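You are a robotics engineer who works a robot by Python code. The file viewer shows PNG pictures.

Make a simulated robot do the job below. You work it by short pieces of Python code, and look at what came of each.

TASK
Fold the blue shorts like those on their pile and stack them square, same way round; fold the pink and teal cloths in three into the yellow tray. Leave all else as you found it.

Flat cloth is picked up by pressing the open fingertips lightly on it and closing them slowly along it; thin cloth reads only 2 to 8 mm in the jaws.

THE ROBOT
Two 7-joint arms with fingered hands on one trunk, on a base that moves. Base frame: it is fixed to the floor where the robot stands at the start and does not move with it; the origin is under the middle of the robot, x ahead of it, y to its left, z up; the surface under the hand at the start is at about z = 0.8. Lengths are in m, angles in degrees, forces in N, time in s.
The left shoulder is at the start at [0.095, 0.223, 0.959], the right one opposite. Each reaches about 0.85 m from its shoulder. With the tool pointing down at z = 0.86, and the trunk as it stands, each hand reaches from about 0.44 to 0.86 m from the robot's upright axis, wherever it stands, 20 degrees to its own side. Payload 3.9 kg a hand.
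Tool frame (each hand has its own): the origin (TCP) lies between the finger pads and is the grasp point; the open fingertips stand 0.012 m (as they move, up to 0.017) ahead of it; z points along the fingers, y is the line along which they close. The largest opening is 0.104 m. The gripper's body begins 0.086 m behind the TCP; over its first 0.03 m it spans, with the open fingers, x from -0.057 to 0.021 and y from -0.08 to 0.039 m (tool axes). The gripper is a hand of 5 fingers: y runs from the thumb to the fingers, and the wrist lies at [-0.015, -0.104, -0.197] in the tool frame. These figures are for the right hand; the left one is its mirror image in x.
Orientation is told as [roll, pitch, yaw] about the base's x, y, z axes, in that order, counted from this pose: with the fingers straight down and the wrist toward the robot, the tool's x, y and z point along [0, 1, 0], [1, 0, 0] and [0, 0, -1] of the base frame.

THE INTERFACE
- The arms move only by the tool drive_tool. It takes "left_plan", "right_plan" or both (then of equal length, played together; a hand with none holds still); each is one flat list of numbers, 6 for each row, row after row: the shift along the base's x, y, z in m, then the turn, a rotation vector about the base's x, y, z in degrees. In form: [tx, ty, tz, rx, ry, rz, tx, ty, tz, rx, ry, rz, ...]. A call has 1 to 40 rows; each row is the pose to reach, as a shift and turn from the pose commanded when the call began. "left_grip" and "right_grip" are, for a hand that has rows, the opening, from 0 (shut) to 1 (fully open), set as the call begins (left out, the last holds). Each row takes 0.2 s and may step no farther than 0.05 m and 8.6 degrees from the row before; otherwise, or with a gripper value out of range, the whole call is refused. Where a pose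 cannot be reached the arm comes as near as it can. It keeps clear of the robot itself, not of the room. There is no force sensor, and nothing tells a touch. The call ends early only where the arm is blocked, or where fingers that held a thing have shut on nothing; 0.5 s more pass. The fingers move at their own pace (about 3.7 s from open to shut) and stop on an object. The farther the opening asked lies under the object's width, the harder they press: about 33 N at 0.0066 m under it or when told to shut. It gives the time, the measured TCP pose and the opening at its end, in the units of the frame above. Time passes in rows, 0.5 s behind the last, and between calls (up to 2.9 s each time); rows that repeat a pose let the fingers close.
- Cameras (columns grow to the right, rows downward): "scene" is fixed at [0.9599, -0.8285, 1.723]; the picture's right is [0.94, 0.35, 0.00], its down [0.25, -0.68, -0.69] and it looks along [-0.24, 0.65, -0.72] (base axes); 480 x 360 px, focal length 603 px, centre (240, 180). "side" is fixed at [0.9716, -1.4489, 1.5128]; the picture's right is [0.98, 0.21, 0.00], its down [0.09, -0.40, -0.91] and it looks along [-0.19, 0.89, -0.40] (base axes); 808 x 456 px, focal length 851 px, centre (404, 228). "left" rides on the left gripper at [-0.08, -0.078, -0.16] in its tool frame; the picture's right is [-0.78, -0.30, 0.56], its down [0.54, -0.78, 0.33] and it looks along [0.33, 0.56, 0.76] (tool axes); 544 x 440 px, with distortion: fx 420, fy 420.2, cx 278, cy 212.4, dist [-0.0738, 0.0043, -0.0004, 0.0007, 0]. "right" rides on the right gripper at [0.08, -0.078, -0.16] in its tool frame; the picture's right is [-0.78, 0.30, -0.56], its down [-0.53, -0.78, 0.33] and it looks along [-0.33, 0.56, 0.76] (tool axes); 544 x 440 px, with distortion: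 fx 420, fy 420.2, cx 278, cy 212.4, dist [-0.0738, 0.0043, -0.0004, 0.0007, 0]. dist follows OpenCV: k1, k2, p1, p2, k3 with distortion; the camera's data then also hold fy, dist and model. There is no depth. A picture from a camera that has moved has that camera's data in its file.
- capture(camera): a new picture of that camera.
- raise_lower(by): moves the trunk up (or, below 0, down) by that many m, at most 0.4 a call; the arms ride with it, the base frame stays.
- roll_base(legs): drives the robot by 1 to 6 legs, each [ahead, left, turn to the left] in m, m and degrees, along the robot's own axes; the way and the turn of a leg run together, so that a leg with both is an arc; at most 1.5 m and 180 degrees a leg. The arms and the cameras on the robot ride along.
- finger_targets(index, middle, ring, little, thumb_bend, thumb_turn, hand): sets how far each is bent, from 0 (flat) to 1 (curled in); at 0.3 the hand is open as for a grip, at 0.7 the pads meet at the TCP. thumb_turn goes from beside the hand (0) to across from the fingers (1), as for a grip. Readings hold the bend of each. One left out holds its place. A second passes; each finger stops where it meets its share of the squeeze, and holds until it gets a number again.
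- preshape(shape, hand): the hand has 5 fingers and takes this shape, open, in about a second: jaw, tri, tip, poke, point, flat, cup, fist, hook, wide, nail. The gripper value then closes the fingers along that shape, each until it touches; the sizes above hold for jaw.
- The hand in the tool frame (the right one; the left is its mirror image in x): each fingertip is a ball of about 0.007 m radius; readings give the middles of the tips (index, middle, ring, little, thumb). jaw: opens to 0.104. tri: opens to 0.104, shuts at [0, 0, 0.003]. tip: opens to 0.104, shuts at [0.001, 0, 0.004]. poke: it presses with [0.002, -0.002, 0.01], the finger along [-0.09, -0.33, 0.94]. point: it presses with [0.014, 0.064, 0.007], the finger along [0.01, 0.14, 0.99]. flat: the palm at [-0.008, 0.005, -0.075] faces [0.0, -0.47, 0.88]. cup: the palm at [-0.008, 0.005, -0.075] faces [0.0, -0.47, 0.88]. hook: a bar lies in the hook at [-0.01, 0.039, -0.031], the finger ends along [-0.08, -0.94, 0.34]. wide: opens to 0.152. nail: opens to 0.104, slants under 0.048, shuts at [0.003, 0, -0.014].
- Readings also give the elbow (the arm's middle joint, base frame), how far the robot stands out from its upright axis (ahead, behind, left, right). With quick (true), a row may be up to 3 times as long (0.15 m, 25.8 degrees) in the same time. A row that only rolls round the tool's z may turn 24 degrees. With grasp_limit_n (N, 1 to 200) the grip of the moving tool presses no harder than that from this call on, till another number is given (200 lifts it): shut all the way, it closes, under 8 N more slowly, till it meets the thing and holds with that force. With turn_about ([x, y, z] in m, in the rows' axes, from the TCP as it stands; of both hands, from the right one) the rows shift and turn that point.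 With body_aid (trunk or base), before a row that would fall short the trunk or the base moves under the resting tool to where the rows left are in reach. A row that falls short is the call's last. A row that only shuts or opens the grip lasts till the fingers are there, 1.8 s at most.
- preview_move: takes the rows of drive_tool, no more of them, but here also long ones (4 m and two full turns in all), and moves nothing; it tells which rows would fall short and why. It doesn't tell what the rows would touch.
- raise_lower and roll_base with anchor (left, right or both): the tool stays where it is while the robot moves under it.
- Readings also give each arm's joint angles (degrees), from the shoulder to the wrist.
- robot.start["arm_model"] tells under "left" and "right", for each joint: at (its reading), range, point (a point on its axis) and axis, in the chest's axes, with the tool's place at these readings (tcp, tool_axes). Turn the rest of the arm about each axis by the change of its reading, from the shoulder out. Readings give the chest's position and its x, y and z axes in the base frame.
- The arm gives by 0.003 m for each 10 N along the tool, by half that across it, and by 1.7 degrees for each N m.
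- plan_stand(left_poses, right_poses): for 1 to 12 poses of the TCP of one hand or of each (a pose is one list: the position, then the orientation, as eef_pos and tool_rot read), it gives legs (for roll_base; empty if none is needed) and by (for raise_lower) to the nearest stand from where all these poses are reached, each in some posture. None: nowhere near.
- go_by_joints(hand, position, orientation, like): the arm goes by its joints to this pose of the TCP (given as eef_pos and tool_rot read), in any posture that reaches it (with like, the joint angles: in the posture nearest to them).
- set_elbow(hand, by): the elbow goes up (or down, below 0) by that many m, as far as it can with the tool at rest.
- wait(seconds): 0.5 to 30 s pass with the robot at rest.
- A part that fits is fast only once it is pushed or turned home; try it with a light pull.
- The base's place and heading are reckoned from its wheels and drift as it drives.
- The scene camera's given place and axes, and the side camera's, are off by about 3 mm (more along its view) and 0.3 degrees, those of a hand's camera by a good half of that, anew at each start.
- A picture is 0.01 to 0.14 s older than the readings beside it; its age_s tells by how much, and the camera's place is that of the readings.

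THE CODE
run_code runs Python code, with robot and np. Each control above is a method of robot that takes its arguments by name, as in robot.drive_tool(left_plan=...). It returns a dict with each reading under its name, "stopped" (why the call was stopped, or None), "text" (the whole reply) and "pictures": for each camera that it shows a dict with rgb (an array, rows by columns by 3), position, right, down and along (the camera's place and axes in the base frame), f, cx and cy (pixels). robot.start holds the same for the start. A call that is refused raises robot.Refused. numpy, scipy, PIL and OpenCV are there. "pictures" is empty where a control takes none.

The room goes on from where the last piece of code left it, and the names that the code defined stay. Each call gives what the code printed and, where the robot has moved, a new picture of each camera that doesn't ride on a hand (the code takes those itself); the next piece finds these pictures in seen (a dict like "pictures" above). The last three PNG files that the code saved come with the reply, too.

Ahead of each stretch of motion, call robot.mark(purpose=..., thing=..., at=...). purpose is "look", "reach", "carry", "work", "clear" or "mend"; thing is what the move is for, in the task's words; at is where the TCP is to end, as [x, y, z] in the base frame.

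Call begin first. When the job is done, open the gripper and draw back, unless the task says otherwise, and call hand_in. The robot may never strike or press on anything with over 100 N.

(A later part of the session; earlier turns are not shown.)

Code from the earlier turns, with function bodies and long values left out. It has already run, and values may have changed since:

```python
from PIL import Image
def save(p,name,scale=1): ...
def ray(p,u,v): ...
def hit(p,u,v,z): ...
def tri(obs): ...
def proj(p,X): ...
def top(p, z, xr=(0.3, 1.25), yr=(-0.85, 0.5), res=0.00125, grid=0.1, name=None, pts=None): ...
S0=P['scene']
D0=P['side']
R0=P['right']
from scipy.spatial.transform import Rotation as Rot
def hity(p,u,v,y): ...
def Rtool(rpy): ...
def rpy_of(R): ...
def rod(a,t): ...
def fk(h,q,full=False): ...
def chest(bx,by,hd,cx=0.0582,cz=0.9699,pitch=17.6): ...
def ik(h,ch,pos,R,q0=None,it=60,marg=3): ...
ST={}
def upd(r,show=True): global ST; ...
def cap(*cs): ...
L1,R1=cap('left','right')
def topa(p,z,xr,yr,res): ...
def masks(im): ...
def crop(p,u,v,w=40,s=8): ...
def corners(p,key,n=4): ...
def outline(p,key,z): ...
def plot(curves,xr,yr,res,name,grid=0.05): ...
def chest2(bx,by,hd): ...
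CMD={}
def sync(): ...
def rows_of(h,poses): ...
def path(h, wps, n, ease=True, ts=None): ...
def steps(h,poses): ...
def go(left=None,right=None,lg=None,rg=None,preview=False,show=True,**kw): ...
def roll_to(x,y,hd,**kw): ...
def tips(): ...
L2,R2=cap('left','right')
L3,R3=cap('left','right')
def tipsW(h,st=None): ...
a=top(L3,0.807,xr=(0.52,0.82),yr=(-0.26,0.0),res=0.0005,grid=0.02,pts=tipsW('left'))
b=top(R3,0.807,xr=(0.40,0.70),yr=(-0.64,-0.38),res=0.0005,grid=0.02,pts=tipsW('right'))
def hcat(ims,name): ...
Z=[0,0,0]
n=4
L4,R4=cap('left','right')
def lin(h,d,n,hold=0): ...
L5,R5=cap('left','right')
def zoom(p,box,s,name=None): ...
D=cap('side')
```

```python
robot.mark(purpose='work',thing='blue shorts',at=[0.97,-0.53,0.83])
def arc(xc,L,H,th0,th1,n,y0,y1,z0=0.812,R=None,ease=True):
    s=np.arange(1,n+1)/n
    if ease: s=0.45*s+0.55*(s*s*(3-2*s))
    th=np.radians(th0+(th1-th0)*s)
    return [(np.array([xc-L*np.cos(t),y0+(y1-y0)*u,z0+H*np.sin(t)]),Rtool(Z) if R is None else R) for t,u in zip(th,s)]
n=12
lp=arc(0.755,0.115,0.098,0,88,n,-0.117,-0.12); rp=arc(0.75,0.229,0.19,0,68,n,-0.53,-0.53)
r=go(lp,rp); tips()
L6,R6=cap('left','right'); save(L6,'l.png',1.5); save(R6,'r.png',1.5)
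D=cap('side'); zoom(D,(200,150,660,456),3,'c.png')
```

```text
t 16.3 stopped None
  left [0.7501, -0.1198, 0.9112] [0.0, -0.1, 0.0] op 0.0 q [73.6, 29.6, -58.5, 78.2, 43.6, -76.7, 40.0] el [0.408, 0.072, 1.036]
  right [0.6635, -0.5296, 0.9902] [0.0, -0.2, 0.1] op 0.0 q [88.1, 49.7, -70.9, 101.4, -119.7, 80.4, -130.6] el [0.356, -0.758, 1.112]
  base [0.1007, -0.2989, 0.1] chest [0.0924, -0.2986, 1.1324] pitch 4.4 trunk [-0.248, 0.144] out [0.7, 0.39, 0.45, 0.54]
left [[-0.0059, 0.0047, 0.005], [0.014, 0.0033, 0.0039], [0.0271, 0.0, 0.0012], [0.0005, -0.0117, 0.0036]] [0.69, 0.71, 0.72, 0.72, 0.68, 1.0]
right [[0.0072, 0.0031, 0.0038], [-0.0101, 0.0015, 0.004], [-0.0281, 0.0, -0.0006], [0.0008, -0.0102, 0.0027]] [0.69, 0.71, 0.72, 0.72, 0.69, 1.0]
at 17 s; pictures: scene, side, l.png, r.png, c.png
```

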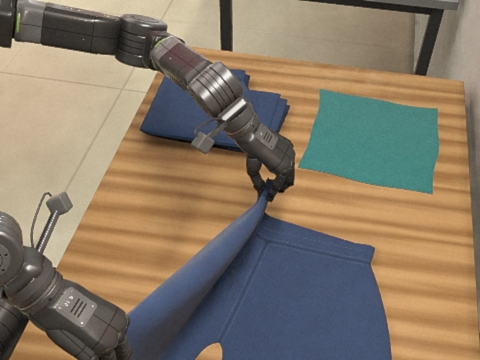

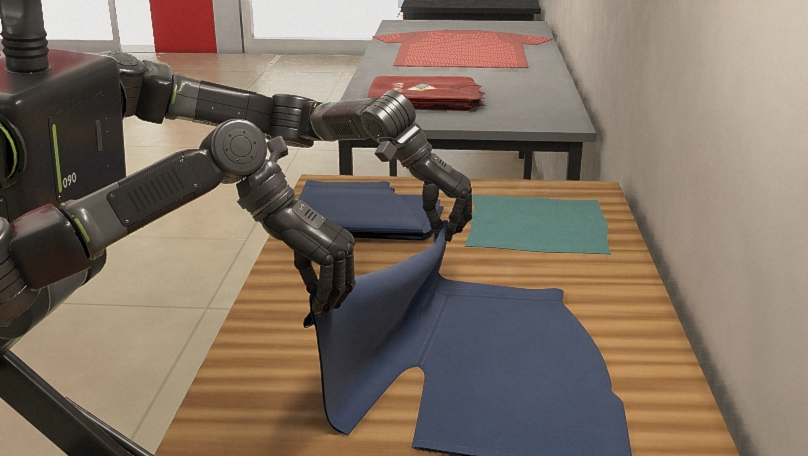

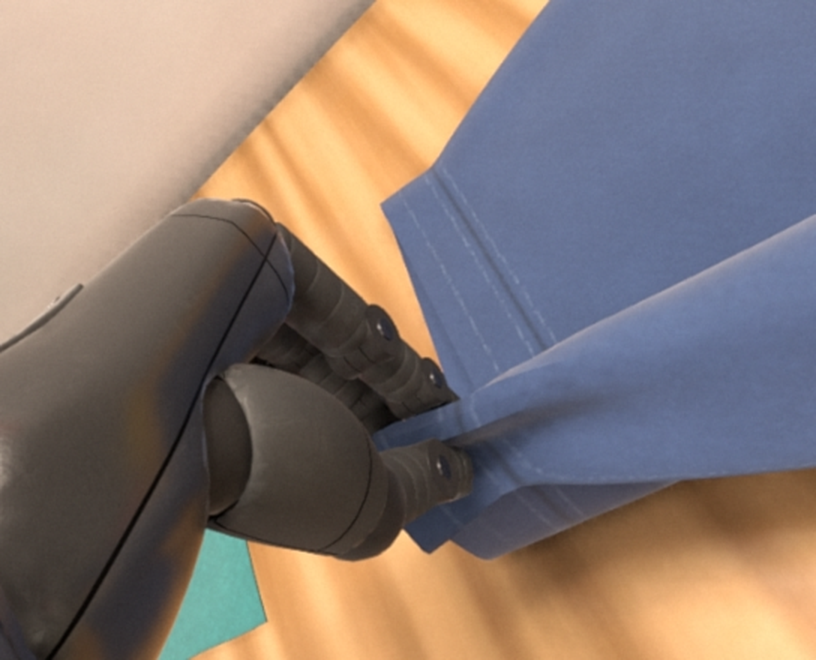

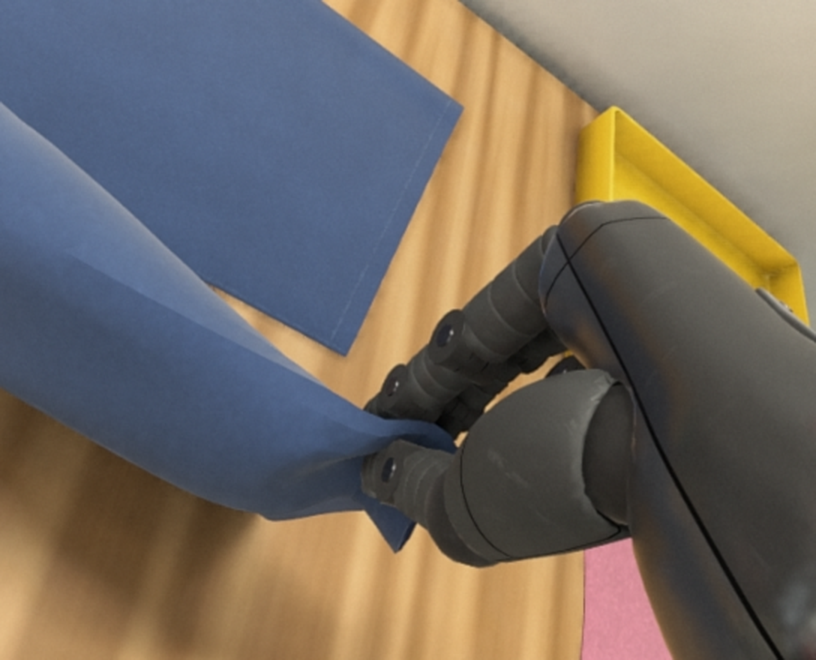

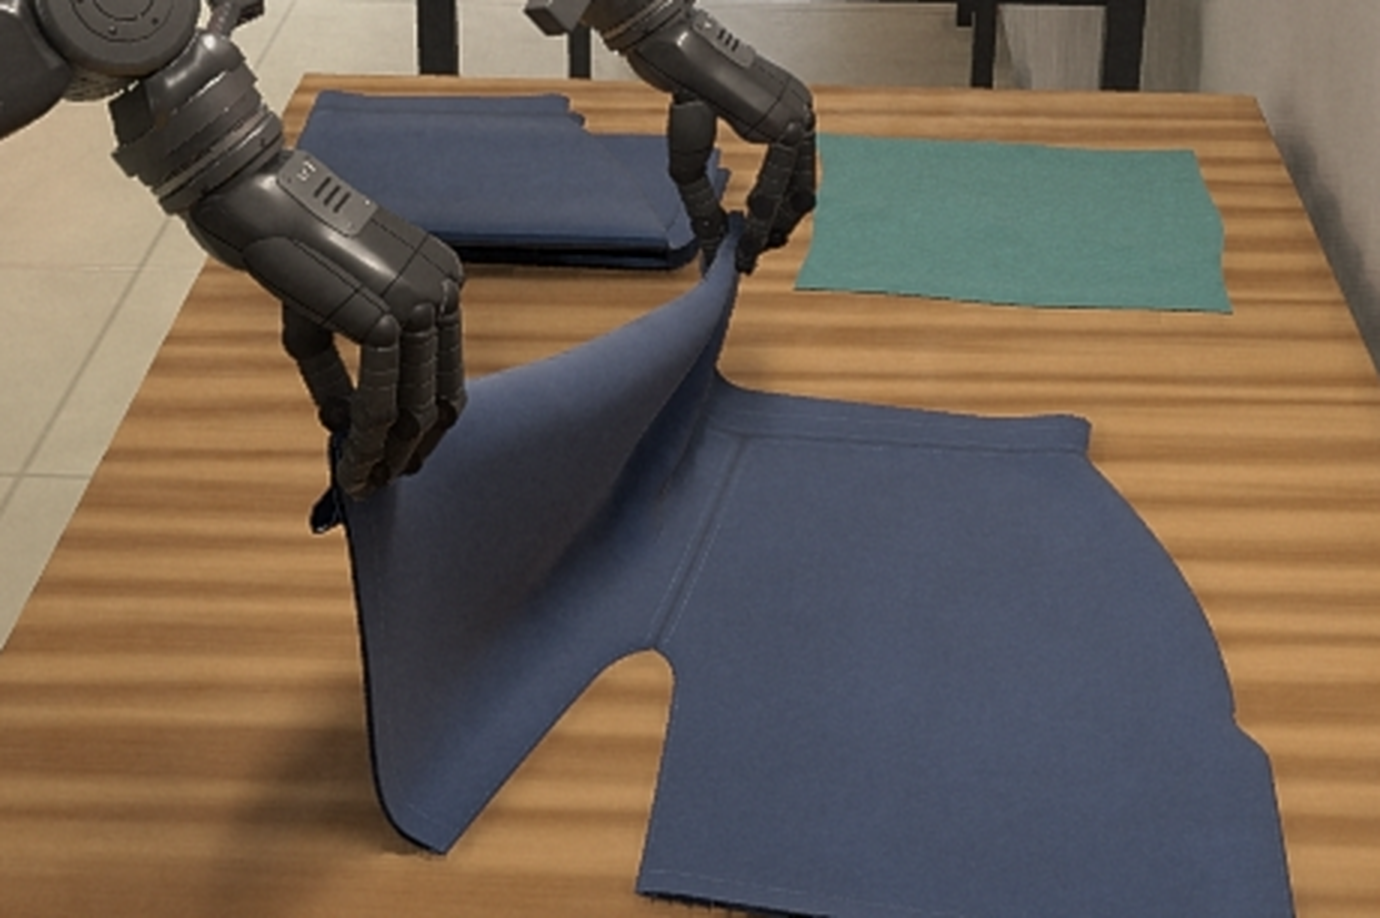

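```python
r=roll_to(0.27,-0.30,0.1,anchor='both')
n=14
lp=path('left',[([0.785,-0.12,0.908],Z),([0.83,-0.121,0.878],Z),([0.856,-0.122,0.838],Z)],n,ts=[0.35,0.7,1])
rp=path('right',[([0.70,-0.531,1.012],Z),([0.76,-0.533,1.02],Z),([0.84,-0.535,0.998],Z),([0.92,-0.537,0.93],Z),([0.962,-0.538,0.84],Z)],n,ts=[0.12,0.28,0.48,0.74,1])
go(lp,rp,preview=True)
```

```text
t 22.5 stopped None
  left [0.7489, -0.1171, 0.9108] [0.0, -0.1, 0.2] op 0.0 q [63.0, 46.6, -56.3, 120.8, 42.9, -91.1, 59.7] el [0.505, 0.152, 1.016]
  right [0.6642, -0.5274, 0.9901] [0.0, -0.2, 0.3] op 0.0 q [86.2, 66.8, -66.8, 137.8, -115.4, 89.4, -112.6] el [0.446, -0.815, 1.117]
  base [0.2675, -0.3034, 0.0] chest [0.2602, -0.2992, 1.1325] pitch 4.4 trunk [-0.248, 0.144] out [0.53, 0.4, 0.52, 0.58]
{'left': (np.float64(0.0155), np.float64(0.1)), 'right': (np.float64(0.0379), np.float64(0.2))}
every row is in reach
left fingertips at the last pose, as now bent (base frame): [[0.86, -0.128, 0.833], [0.86, -0.108, 0.834], [0.855, -0.095, 0.837], [0.857, -0.079, 0.851], [0.844, -0.122, 0.834]]
right fingertips at the last pose, as now bent (base frame): [[0.965, -0.531, 0.836], [0.965, -0.548, 0.836], [0.962, -0.566, 0.84], [0.963, -0.581, 0.852], [0.952, -0.538, 0.837]]
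at 23 s; pictures: scene, side
```

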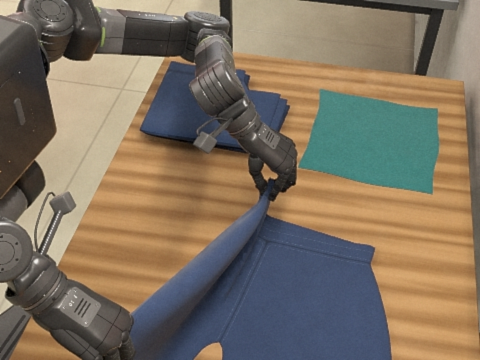

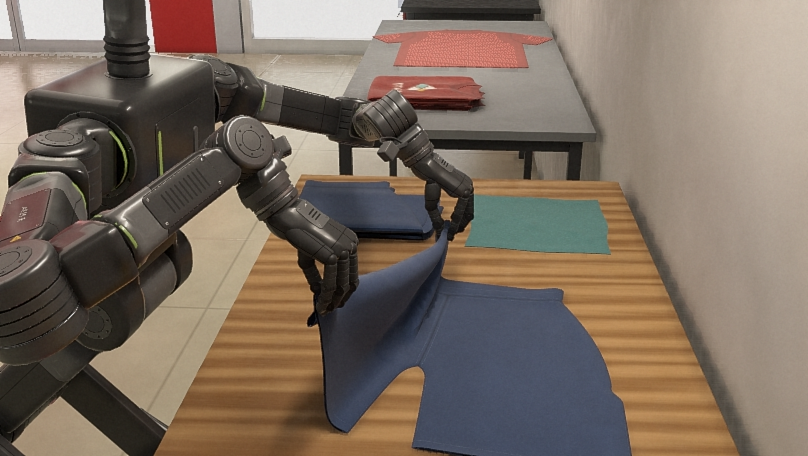

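```python
r=go(lp,rp); tips()
L7,R7=cap('left','right'); save(L7,'l.png',1.5); save(R7,'r.png',1.5)
D=cap('side'); zoom(D,(300,200,720,456),3,'c.png')
```

```text
t 26.3 stopped None
  left [0.856, -0.1224, 0.8382] [0.0, -0.1, 0.2] op 0.0 q [61.7, 35.7, -59.4, 93.5, 36.4, -75.5, 49.3] el [0.535, 0.103, 0.99]
  right [0.9617, -0.5377, 0.8398] [0.0, 0.0, -0.2] op 0.0 q [77.3, 31.7, -74.2, 61.1, -125.7, 56.6, -145.8] el [0.578, -0.676, 1.051]
  base [0.2675, -0.3035, 0.0] chest [0.2617, -0.2989, 1.1325] pitch 4.5 trunk [-0.248, 0.144] out [0.74, 0.39, 0.48, 0.45]
left [[-0.0059, 0.0047, 0.005], [0.014, 0.0033, 0.0039], [0.0271, 0.0, 0.0012], [-0.0013, -0.0123, 0.0038]] [0.68, 0.71, 0.72, 0.72, 0.68, 1.0]
right [[0.0072, 0.0031, 0.0038], [-0.0105, 0.0027, 0.0039], [-0.0281, 0.0, -0.0006], [0.0008, -0.0102, 0.0027]] [0.7, 0.71, 0.72, 0.72, 0.69, 1.0]
at 26 s; pictures: scene, side, l.png, r.png, c.png
```

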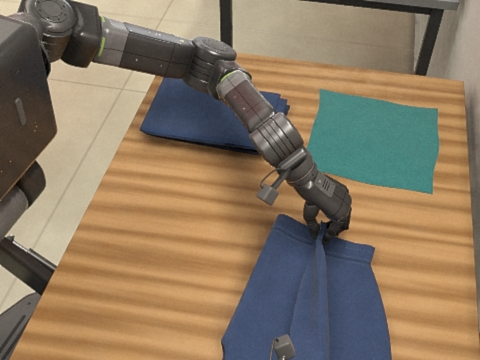

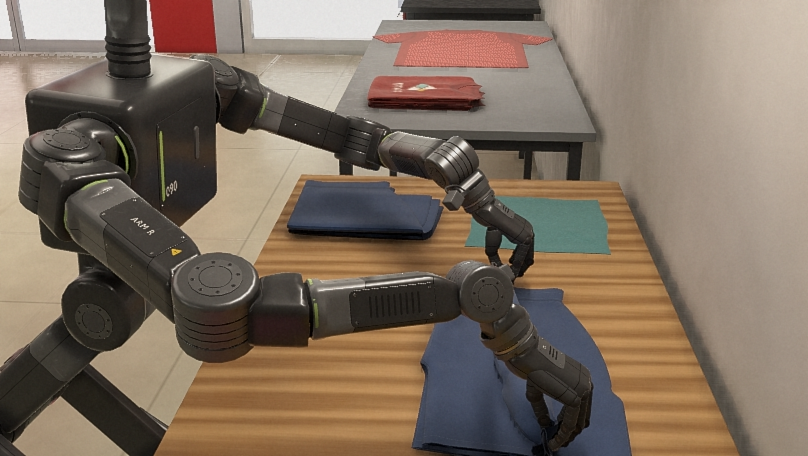

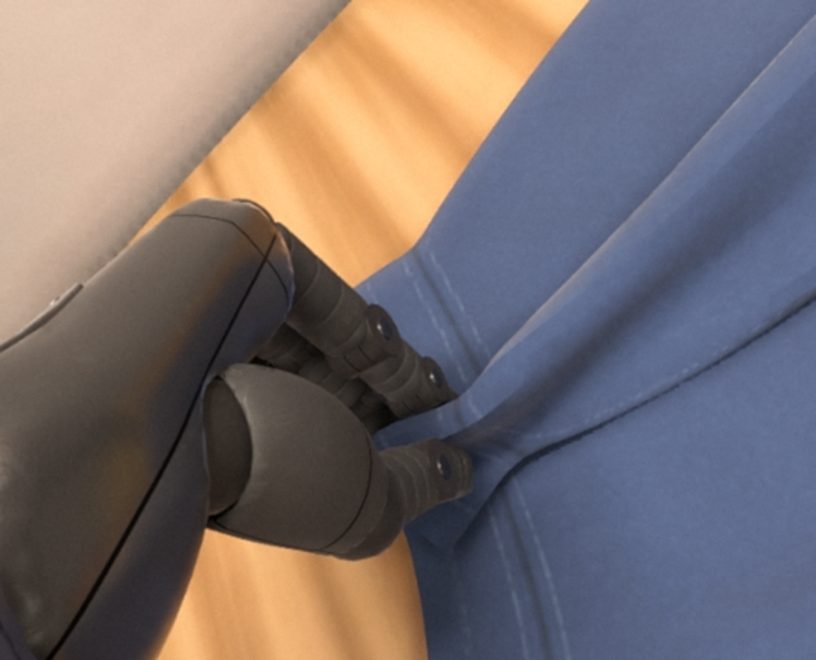

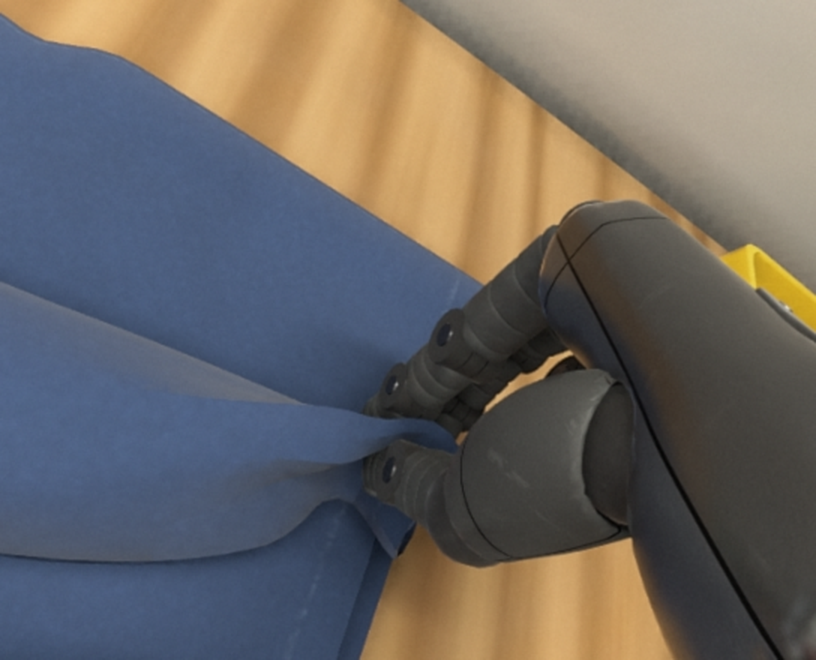

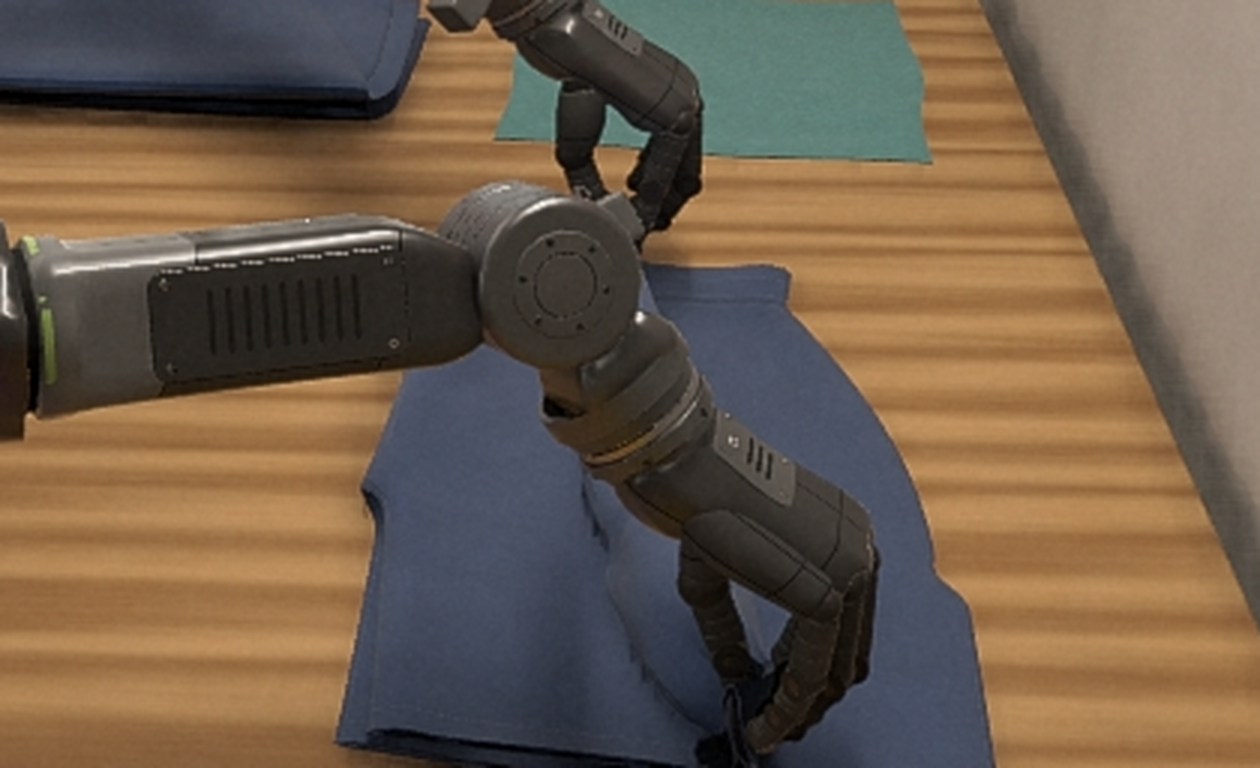

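```python
def fix(p,dxyz,at):
    # small turn of a fixed camera so that the point seen at 'at' shifts by dxyz
    o=np.array(p['position']); a=np.array(at)-o; b=a+np.array(dxyz)
    a/=np.linalg.norm(a); b/=np.linalg.norm(b); w=np.cross(a,b); Rr=Rot.from_rotvec(w).as_matrix()
    q=dict(p)
    for k in ['right','down','along']: q[k]=Rr@np.array(p[k])
    return q
def SC(p=None): return fix(p or cap('scene'),[0.0035,-0.005,0],[0.8,0.1,0.8])
def SD(p=None): return fix(p or cap('side'),[-0.006,0.003,0],[0.8,-0.1,0.8])
xr=(0.68,1.12); yr=(-0.63,-0.03)
a=top(SC(),0.812,xr=xr,yr=yr,res=0.0009,grid=0.05); b=top(SD(),0.812,xr=xr,yr=yr,res=0.0009,grid=0.05)
c=top(L7,0.812,xr=xr,yr=yr,res=0.0009,grid=0.05); d=top(R7,0.812,xr=xr,yr=yr,res=0.0009,grid=0.05)
hcat([a,b],'a.png'); hcat([c,d],'b.png')
```

```text
at 26 s; pictures: a.png, b.png
```

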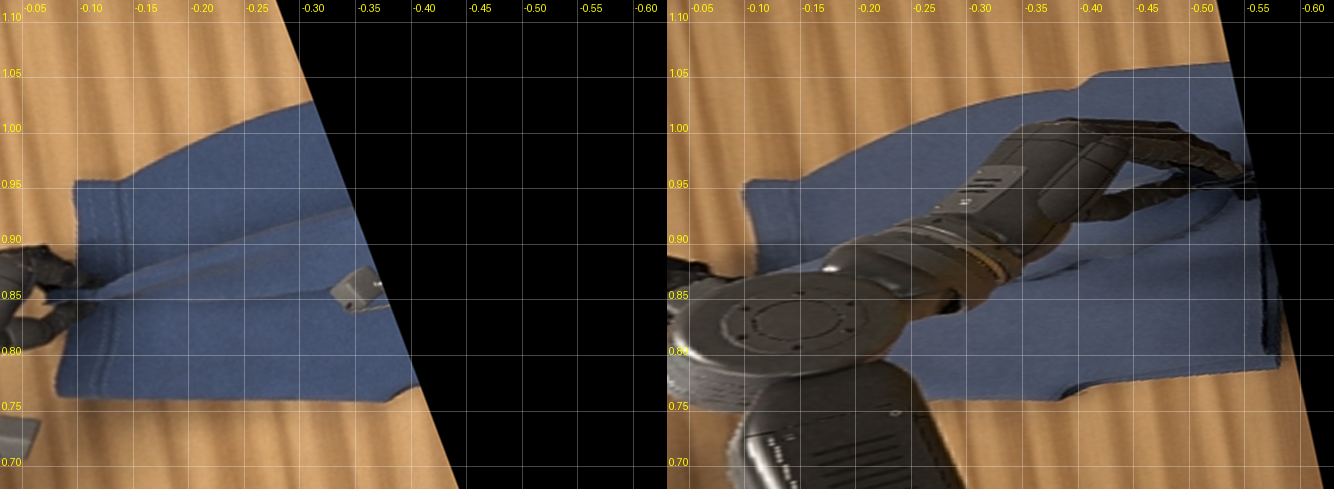

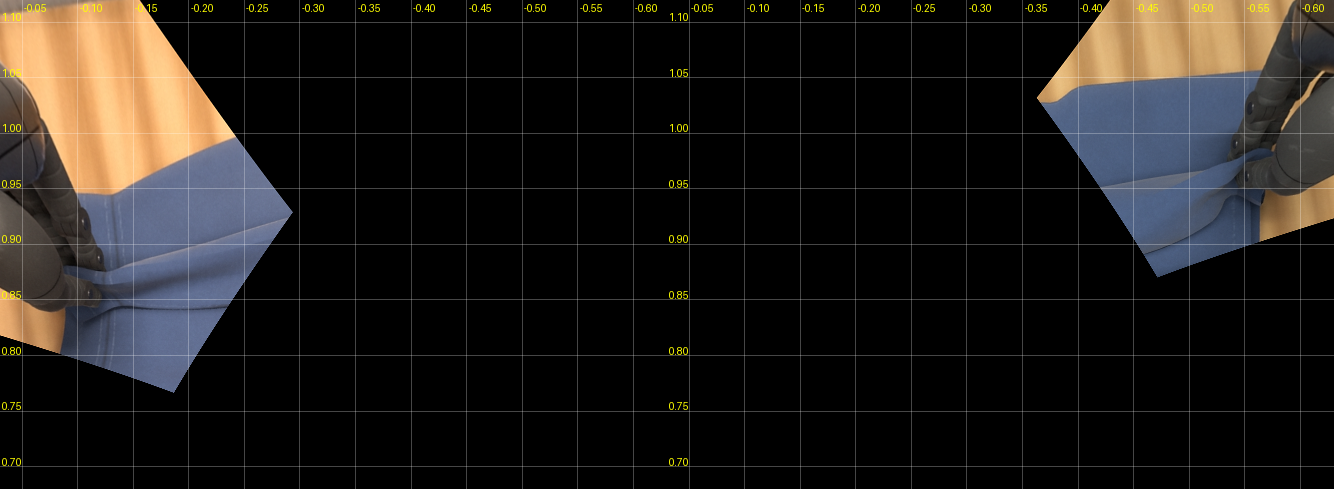

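```python
r=go(lin('left',[0.022,0,-0.008],10),lin('right',[0.024,0,-0.010],10),lg=0.55,rg=0.55); tips()
L8,R8=cap('left','right'); save(L8,'l.png',1.5); save(R8,'r.png',1.5)
```

```text
t 28.9 stopped None
  left [0.8783, -0.1217, 0.8301] [0.0, -0.1, 0.2] op 0.0567 q [63.3, 33.5, -60.9, 87.0, 37.1, -72.1, 47.3] el [0.545, 0.092, 0.994]
  right [0.9864, -0.5373, 0.8298] [0.0, 0.0, -0.2] op 0.0574 q [78.0, 26.1, -73.9, 49.4, -123.3, 53.1, -151.9] el [0.592, -0.647, 1.051]
  base [0.2675, -0.3035, 0.0] chest [0.2618, -0.2989, 1.1331] pitch 4.4 trunk [-0.248, 0.144] out [0.79, 0.39, 0.47, 0.42]
left [[-0.0055, 0.0358, 0.0044], [0.0109, 0.0346, 0.0046], [0.0285, 0.0357, -0.0001], [0.0003, -0.0372, 0.0022]] [0.48, 0.48, 0.48, 0.48, 0.49, 1.0]
right [[0.0066, 0.0364, 0.0036], [-0.0114, 0.0355, 0.004], [-0.0272, 0.0362, 0.0003], [0.0006, -0.0371, 0.0029]] [0.48, 0.48, 0.48, 0.48, 0.48, 1.0]
at 29 s; pictures: scene, side, l.png, r.png
```

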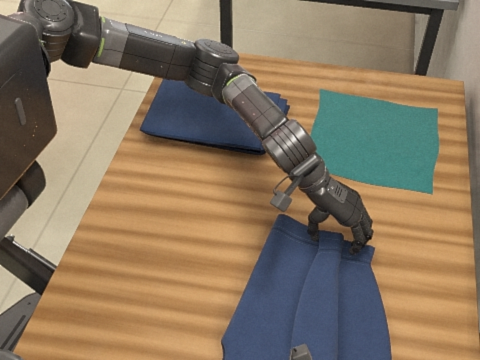

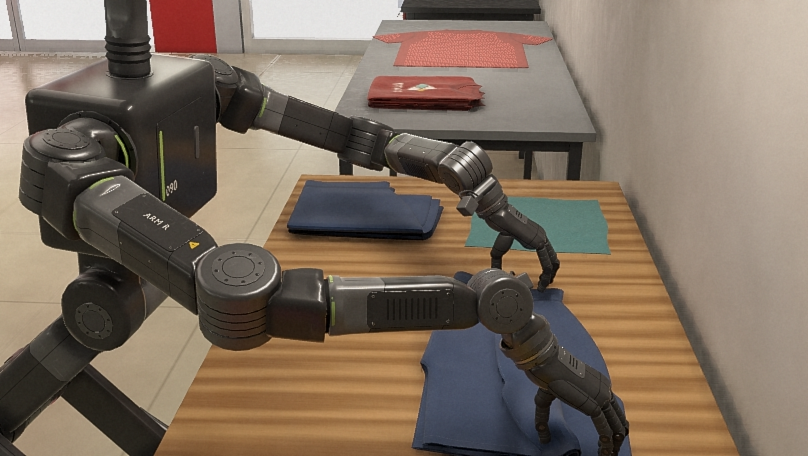

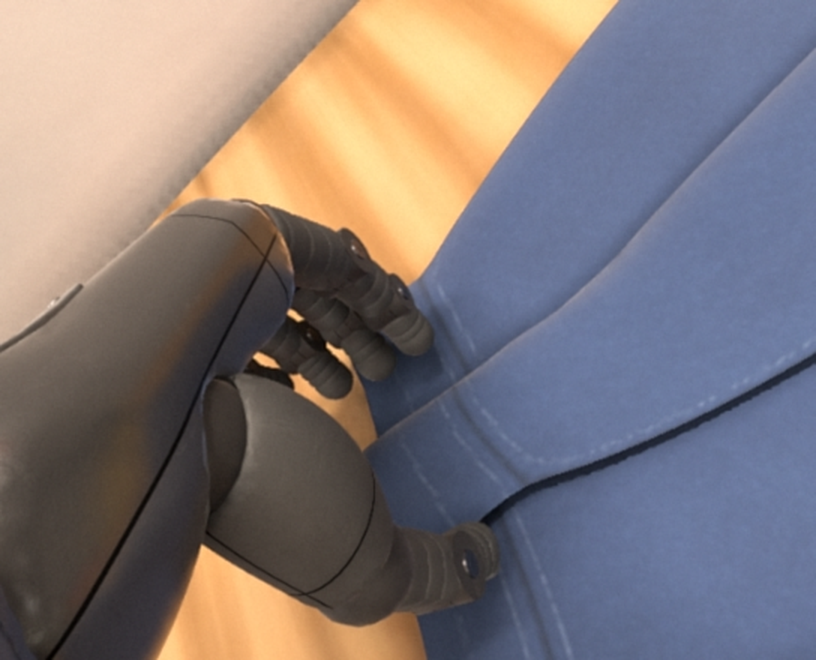

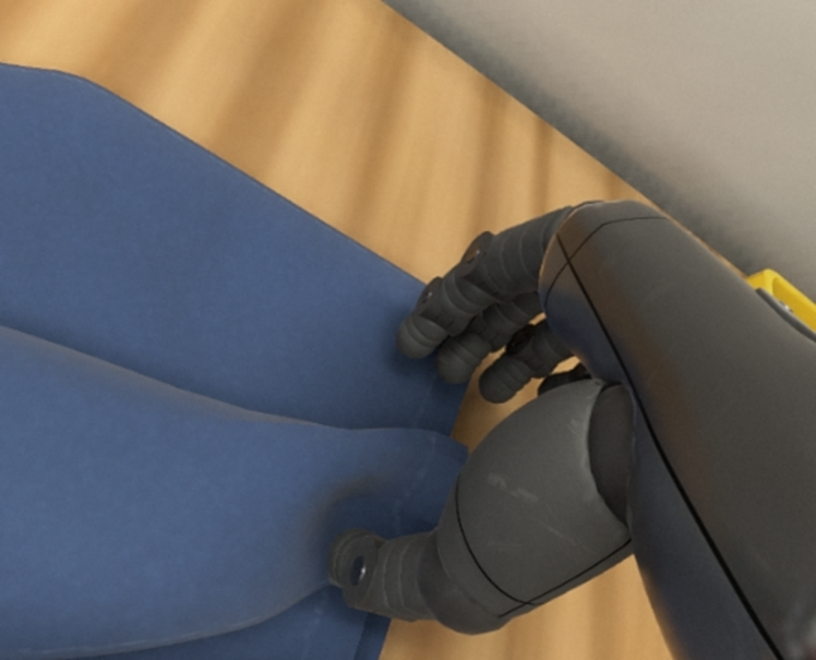

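```python
def by_point(pt_tool,pos,rpy):
    R=Rtool(rpy); return (np.array(pos)-R@np.array(pt_tool),R)
th=[0,-0.037,0.003]
n=13
lw=[by_point(th,[0.843,-0.121,0.8195],[0,-6,0]),by_point(th,[0.90,-0.122,0.8215],[0,-16,0]),by_point(th,[0.965,-0.123,0.823],[0,-28,0])]
rw=[by_point(th,[0.952,-0.537,0.823],[0,-7,0]),by_point(th,[1.0,-0.538,0.823],[0,-20,0]),by_point(th,[1.055,-0.539,0.823],[0,-34,0])]
lp=path('left',lw,n,ts=[0.15,0.55,1]); rp=path('right',rw,n,ts=[0.15,0.55,1])
go(lp,rp,preview=True)
```

```text
{'left': (np.float64(0.0172), np.float64(2.6)), 'right': (np.float64(0.0139), np.float64(3.2))}
right hand would fall short: row 13 (row 13: joint 5 at its end (1 is at the shoulder); short by 0.004 m and 1.0 degrees; another posture of the arm reaches the last pose; with body_aid the robot looks for a place from which the rows are in reach)
left fingertips at the last pose, as now bent (base frame): [[1.029, -0.129, 0.856], [1.029, -0.112, 0.856], [1.028, -0.095, 0.86], [1.024, -0.08, 0.871], [0.965, -0.123, 0.823]]
right fingertips at the last pose, as now bent (base frame): [[1.116, -0.533, 0.863], [1.116, -0.55, 0.863], [1.113, -0.567, 0.866], [1.108, -0.582, 0.877], [1.055, -0.539, 0.823]]
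at 29 s; pictures: scene, side
```

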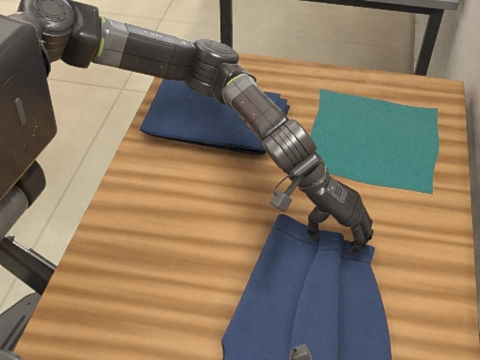

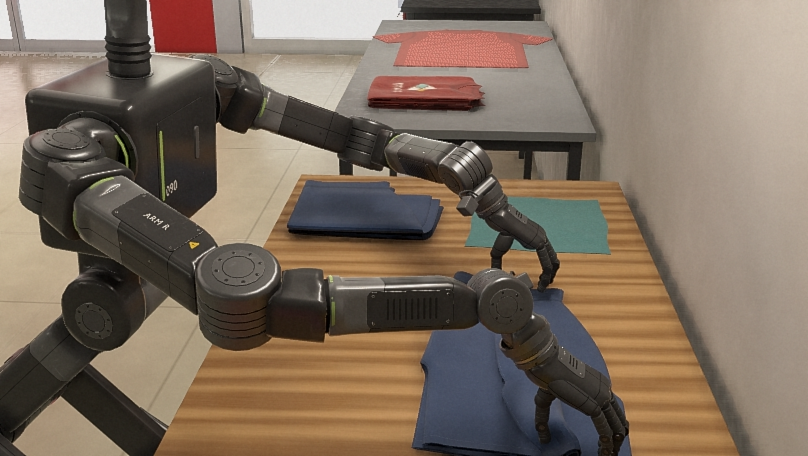

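```python
rw[-1]=by_point(th,[1.044,-0.539,0.823],[0,-30,0])
rp=path('right',rw,n,ts=[0.15,0.55,1])
r=go(lp,rp)
L9,R9=cap('left','right'); save(L9,'l.png',1.5); save(R9,'r.png',1.5)
```

```text
t 32.7 stopped None
  left [0.9962, -0.1231, 0.8428] [0.0, -28.0, -0.1] op 0.0567 q [60.4, 26.3, -59.7, 70.9, 7.3, -43.6, 57.7] el [0.553, 0.055, 0.971]
  right [1.0744, -0.5396, 0.844] [0.0, -29.9, 0.2] op 0.0577 q [72.5, 21.2, -71.2, 39.1, -157.5, 20.8, -128.8] el [0.592, -0.621, 1.021]
  base [0.2675, -0.3035, 0.0] chest [0.262, -0.2989, 1.1331] pitch 4.4 trunk [-0.248, 0.144] out [0.85, 0.39, 0.43, 0.39]
at 33 s; pictures: scene, side, l.png, r.png
```

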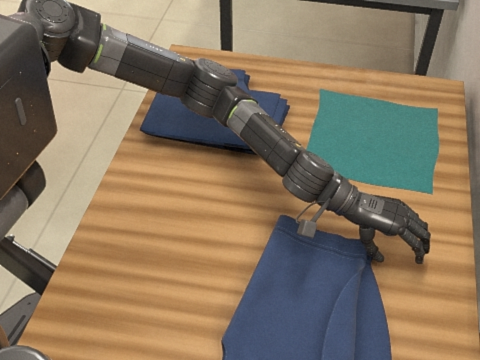

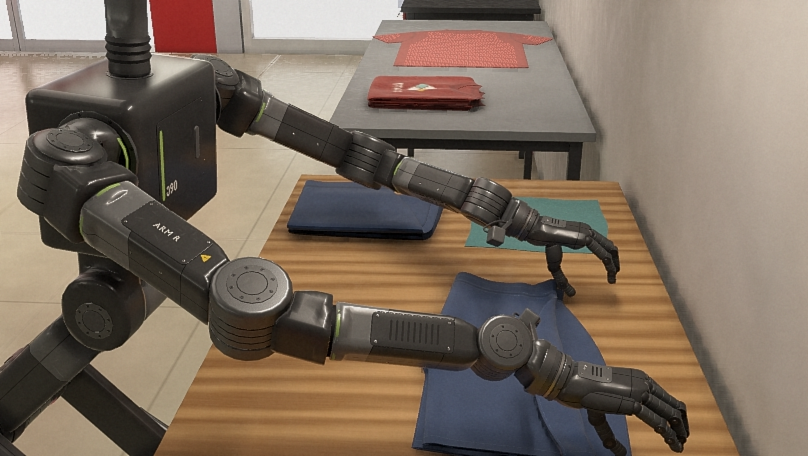

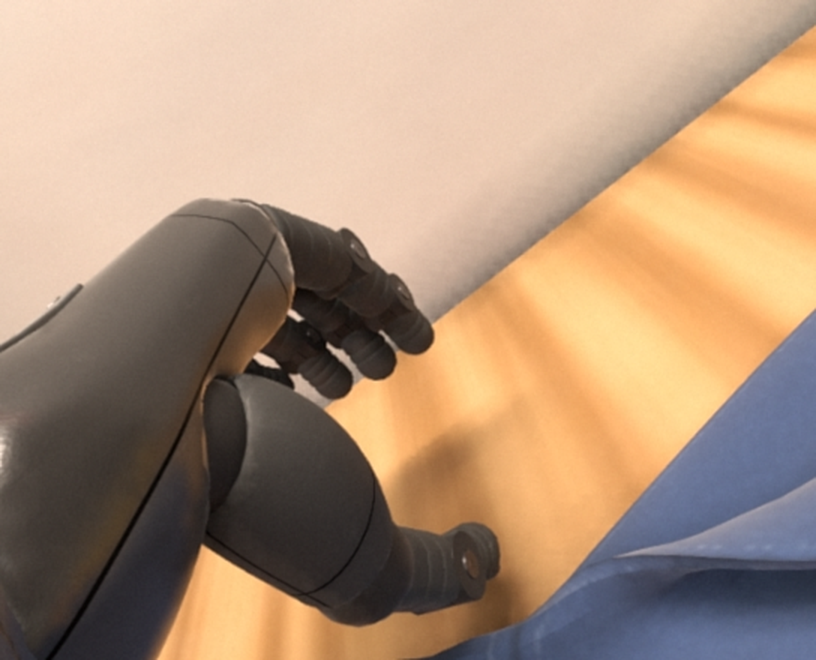

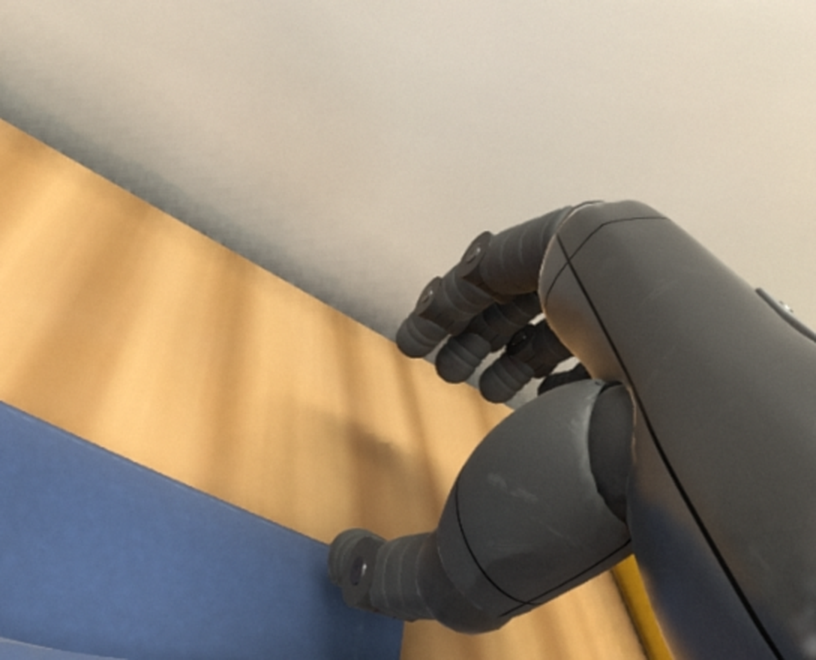

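```python
S9=SC(); D9=SD()
def enh(I,g=1.8):
    a=np.asarray(I).astype(float); a=np.clip((a-30)*g,0,255); return Image.fromarray(a.astype(np.uint8))
a=top(S9,0.815,xr=xr,yr=yr,res=0.0009,grid=0.05); b=top(D9,0.815,xr=xr,yr=yr,res=0.0009,grid=0.05)
hcat([enh(a),enh(b)],'a.png')
enh(zoom(D9,(400,250,700,456),4)).save('b.png'); enh(zoom(S9,(210,190,420,360),5)).save('c.png')
```

```text
at 33 s; pictures: a.png, b.png, c.png
```

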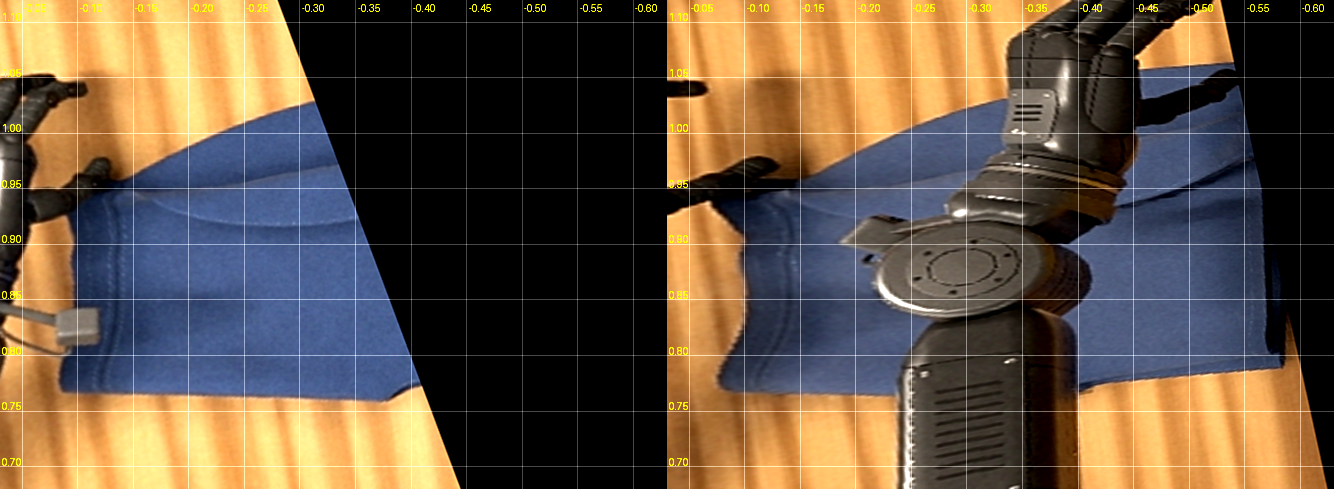

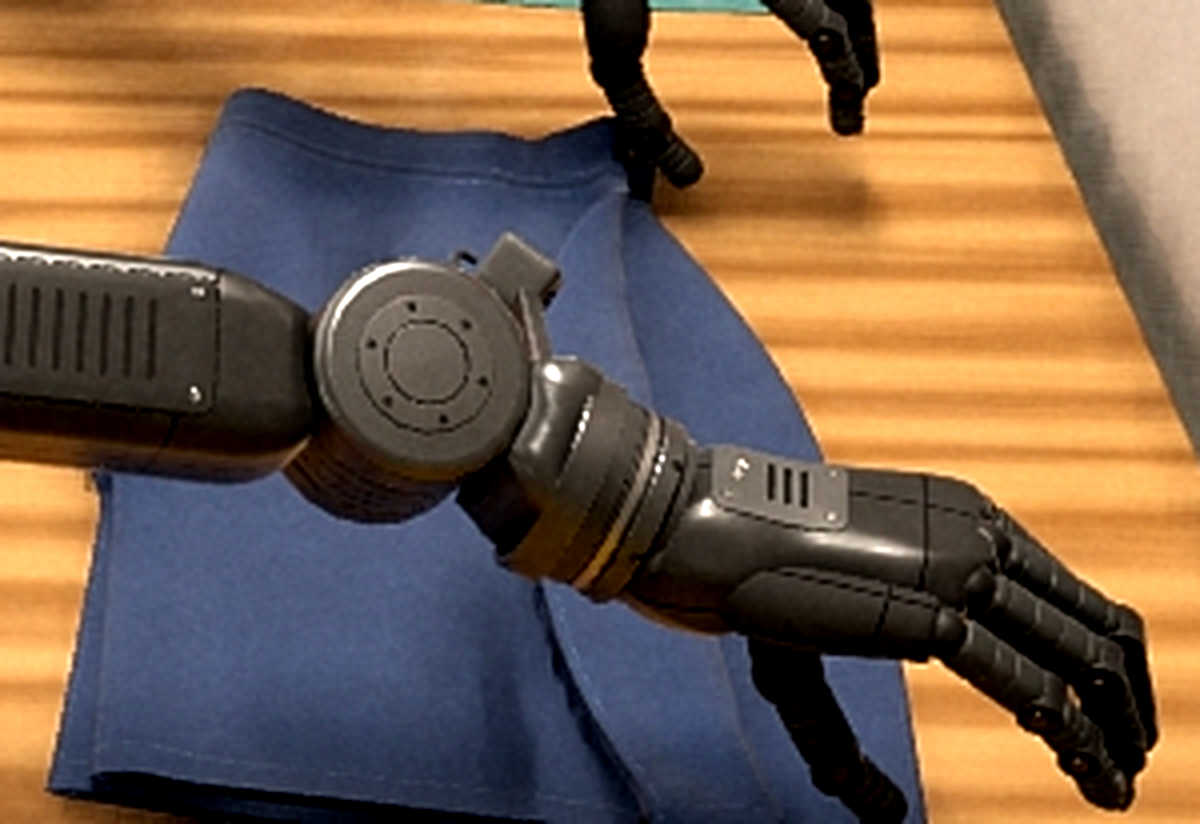

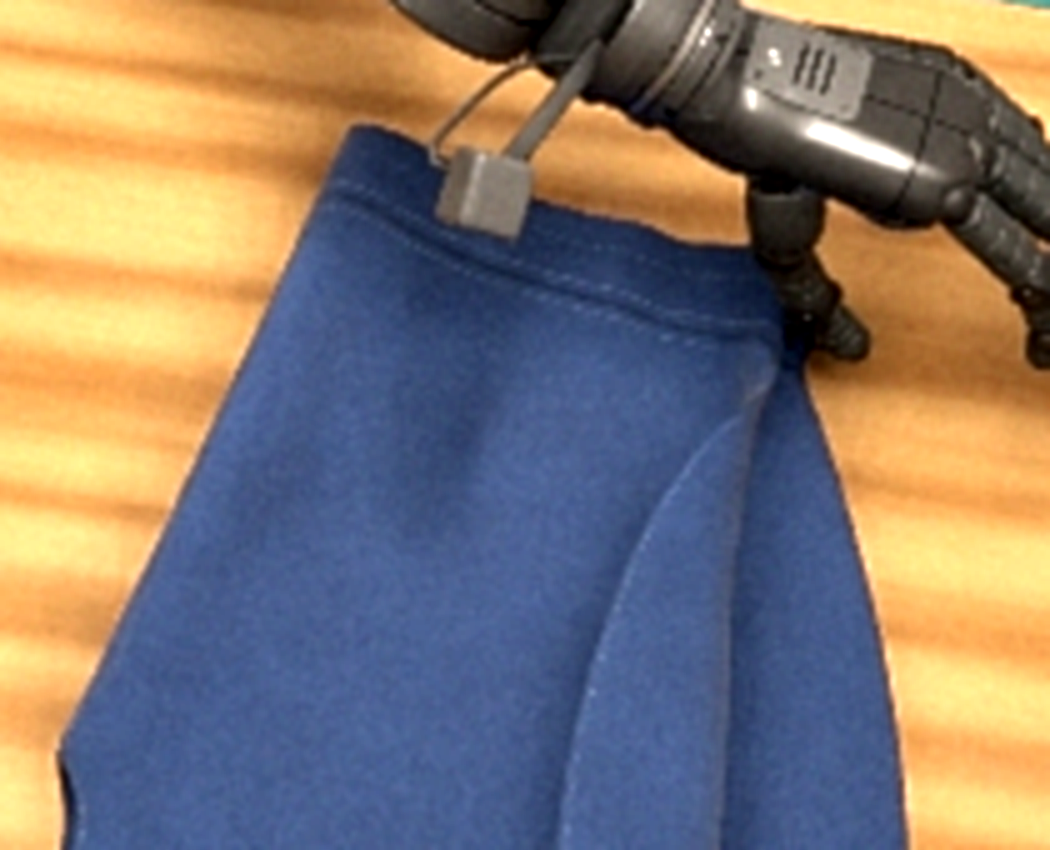

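```python
robot.mark(purpose='mend',thing='blue shorts',at=[1.04,-0.48,0.84])
n=11
lw=[by_point(th,[0.972,-0.135,0.865],[0,-28,-2]),by_point(th,[0.92,-0.22,0.872],[0,-26,-10]),by_point(th,[0.886,-0.262,0.85],[0,-25,-14]),by_point(th,[0.89,-0.265,0.8185],[0,-25,-14])]
rw=[by_point(th,[1.025,-0.535,0.862],[0,-29,0]),by_point(th,[0.965,-0.51,0.872],[0,-27,0]),by_point(th,[0.921,-0.492,0.85],[0,-25,0]),by_point(th,[0.923,-0.49,0.8185],[0,-25,0])]
lp=path('left',lw,n,ts=[0.22,0.55,0.8,1]); rp=path('right',rw,n,ts=[0.22,0.55,0.8,1])
lp2=[by_point(th,[0.89+0.135*s,-0.265-0.005*s,0.8185+0.004*s*s],[0,-25-7*s,-14]) for s in np.linspace(0.1,1,10)]
rp2=[by_point(th,[0.923+0.122*s,-0.49,0.8185+0.004*s*s],[0,-25-5*s,0]) for s in np.linspace(0.1,1,10)]
go(lp+lp2,rp+rp2,preview=True)
```

```text
{'left': (np.float64(0.0428), np.float64(2.8)), 'right': (np.float64(0.0278), np.float64(0.9))}
right hand would fall short: row 11, 12, 13, 14 (row 11: joint 5 at its end (1 is at the shoulder); short by 0.007 m and 0.0 degrees; another posture of the arm reaches the last pose; with body_aid the robot looks for a place from which the rows are in reach)
left fingertips at the last pose, as now bent (base frame): [[1.084, -0.291, 0.86], [1.087, -0.274, 0.86], [1.09, -0.257, 0.864], [1.089, -0.242, 0.875], [1.025, -0.27, 0.822]]
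right fingertips at the last pose, as now bent (base frame): [[1.108, -0.484, 0.858], [1.108, -0.501, 0.858], [1.106, -0.518, 0.861], [1.102, -0.533, 0.873], [1.044, -0.49, 0.822]]
at 33 s; pictures: scene, side
```

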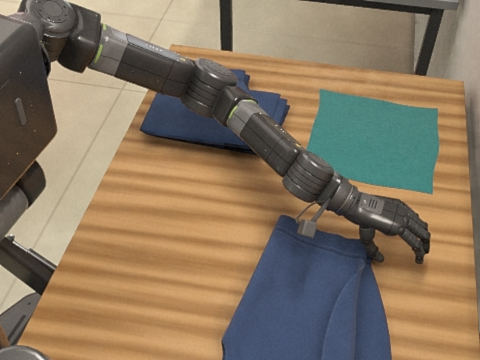

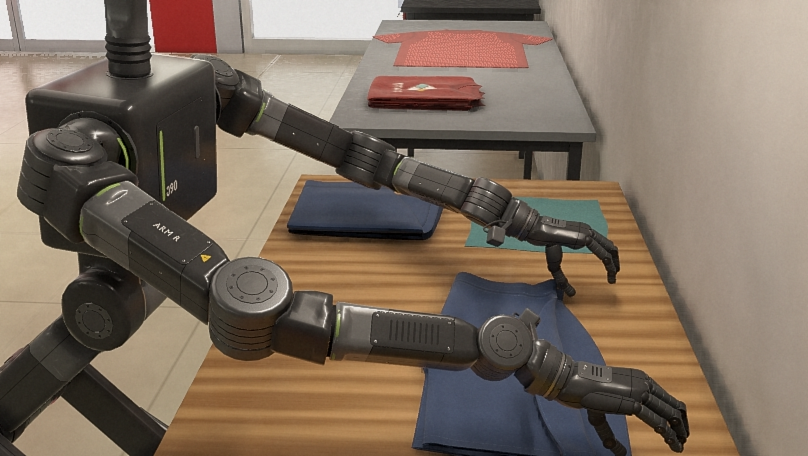

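```python
rw=[by_point(th,[1.025,-0.535,0.862],[0,-26,0]),by_point(th,[0.965,-0.51,0.872],[0,-18,-2]),by_point(th,[0.921,-0.492,0.85],[0,-13,-4]),by_point(th,[0.923,-0.49,0.8185],[0,-13,-4])]
rp=path('right',rw,n,ts=[0.22,0.55,0.8,1])
rp2=[by_point(th,[0.923+0.122*s,-0.49,0.8185+0.004*s*s],[0,-13-16*s,-4]) for s in np.linspace(0.1,1,10)]
q=go(lp+lp2,rp+rp2,preview=True)
if 'every row is in reach' in q['text']:
    r=go(lp,rp)
    La,Ra=cap('left','right'); save(La,'l.png',1.5); save(Ra,'r.png',1.5)
```

```text
{'left': (np.float64(0.0428), np.float64(2.8)), 'right': (np.float64(0.0275), np.float64(2.9))}
every row is in reach
left fingertips at the last pose, as now bent (base frame): [[1.084, -0.291, 0.86], [1.087, -0.274, 0.86], [1.09, -0.257, 0.864], [1.089, -0.242, 0.875], [1.025, -0.27, 0.822]]
right fingertips at the last pose, as now bent (base frame): [[1.109, -0.488, 0.857], [1.108, -0.505, 0.857], [1.105, -0.522, 0.86], [1.1, -0.537, 0.872], [1.045, -0.49, 0.822]]
t 35.9 stopped None
  left [0.9213, -0.2729, 0.8364] [-0.3, -25.0, -13.9] op 0.0567 q [58.7, 19.8, -64.9, 83.0, 8.9, -50.8, 55.2] el [0.558, 0.02, 0.954]
  right [0.958, -0.4925, 0.8295] [0.0, -13.1, -3.8] op 0.0577 q [71.6, 32.3, -75.6, 74.6, -150.5, 54.2, -120.5] el [0.567, -0.679, 1.024]
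  base [0.2675, -0.3035, 0.0] chest [0.2616, -0.2994, 1.1328] pitch 4.4 trunk [-0.248, 0.144] out [0.75, 0.39, 0.39, 0.46]
at 36 s; pictures: scene, side, l.png, r.png
```

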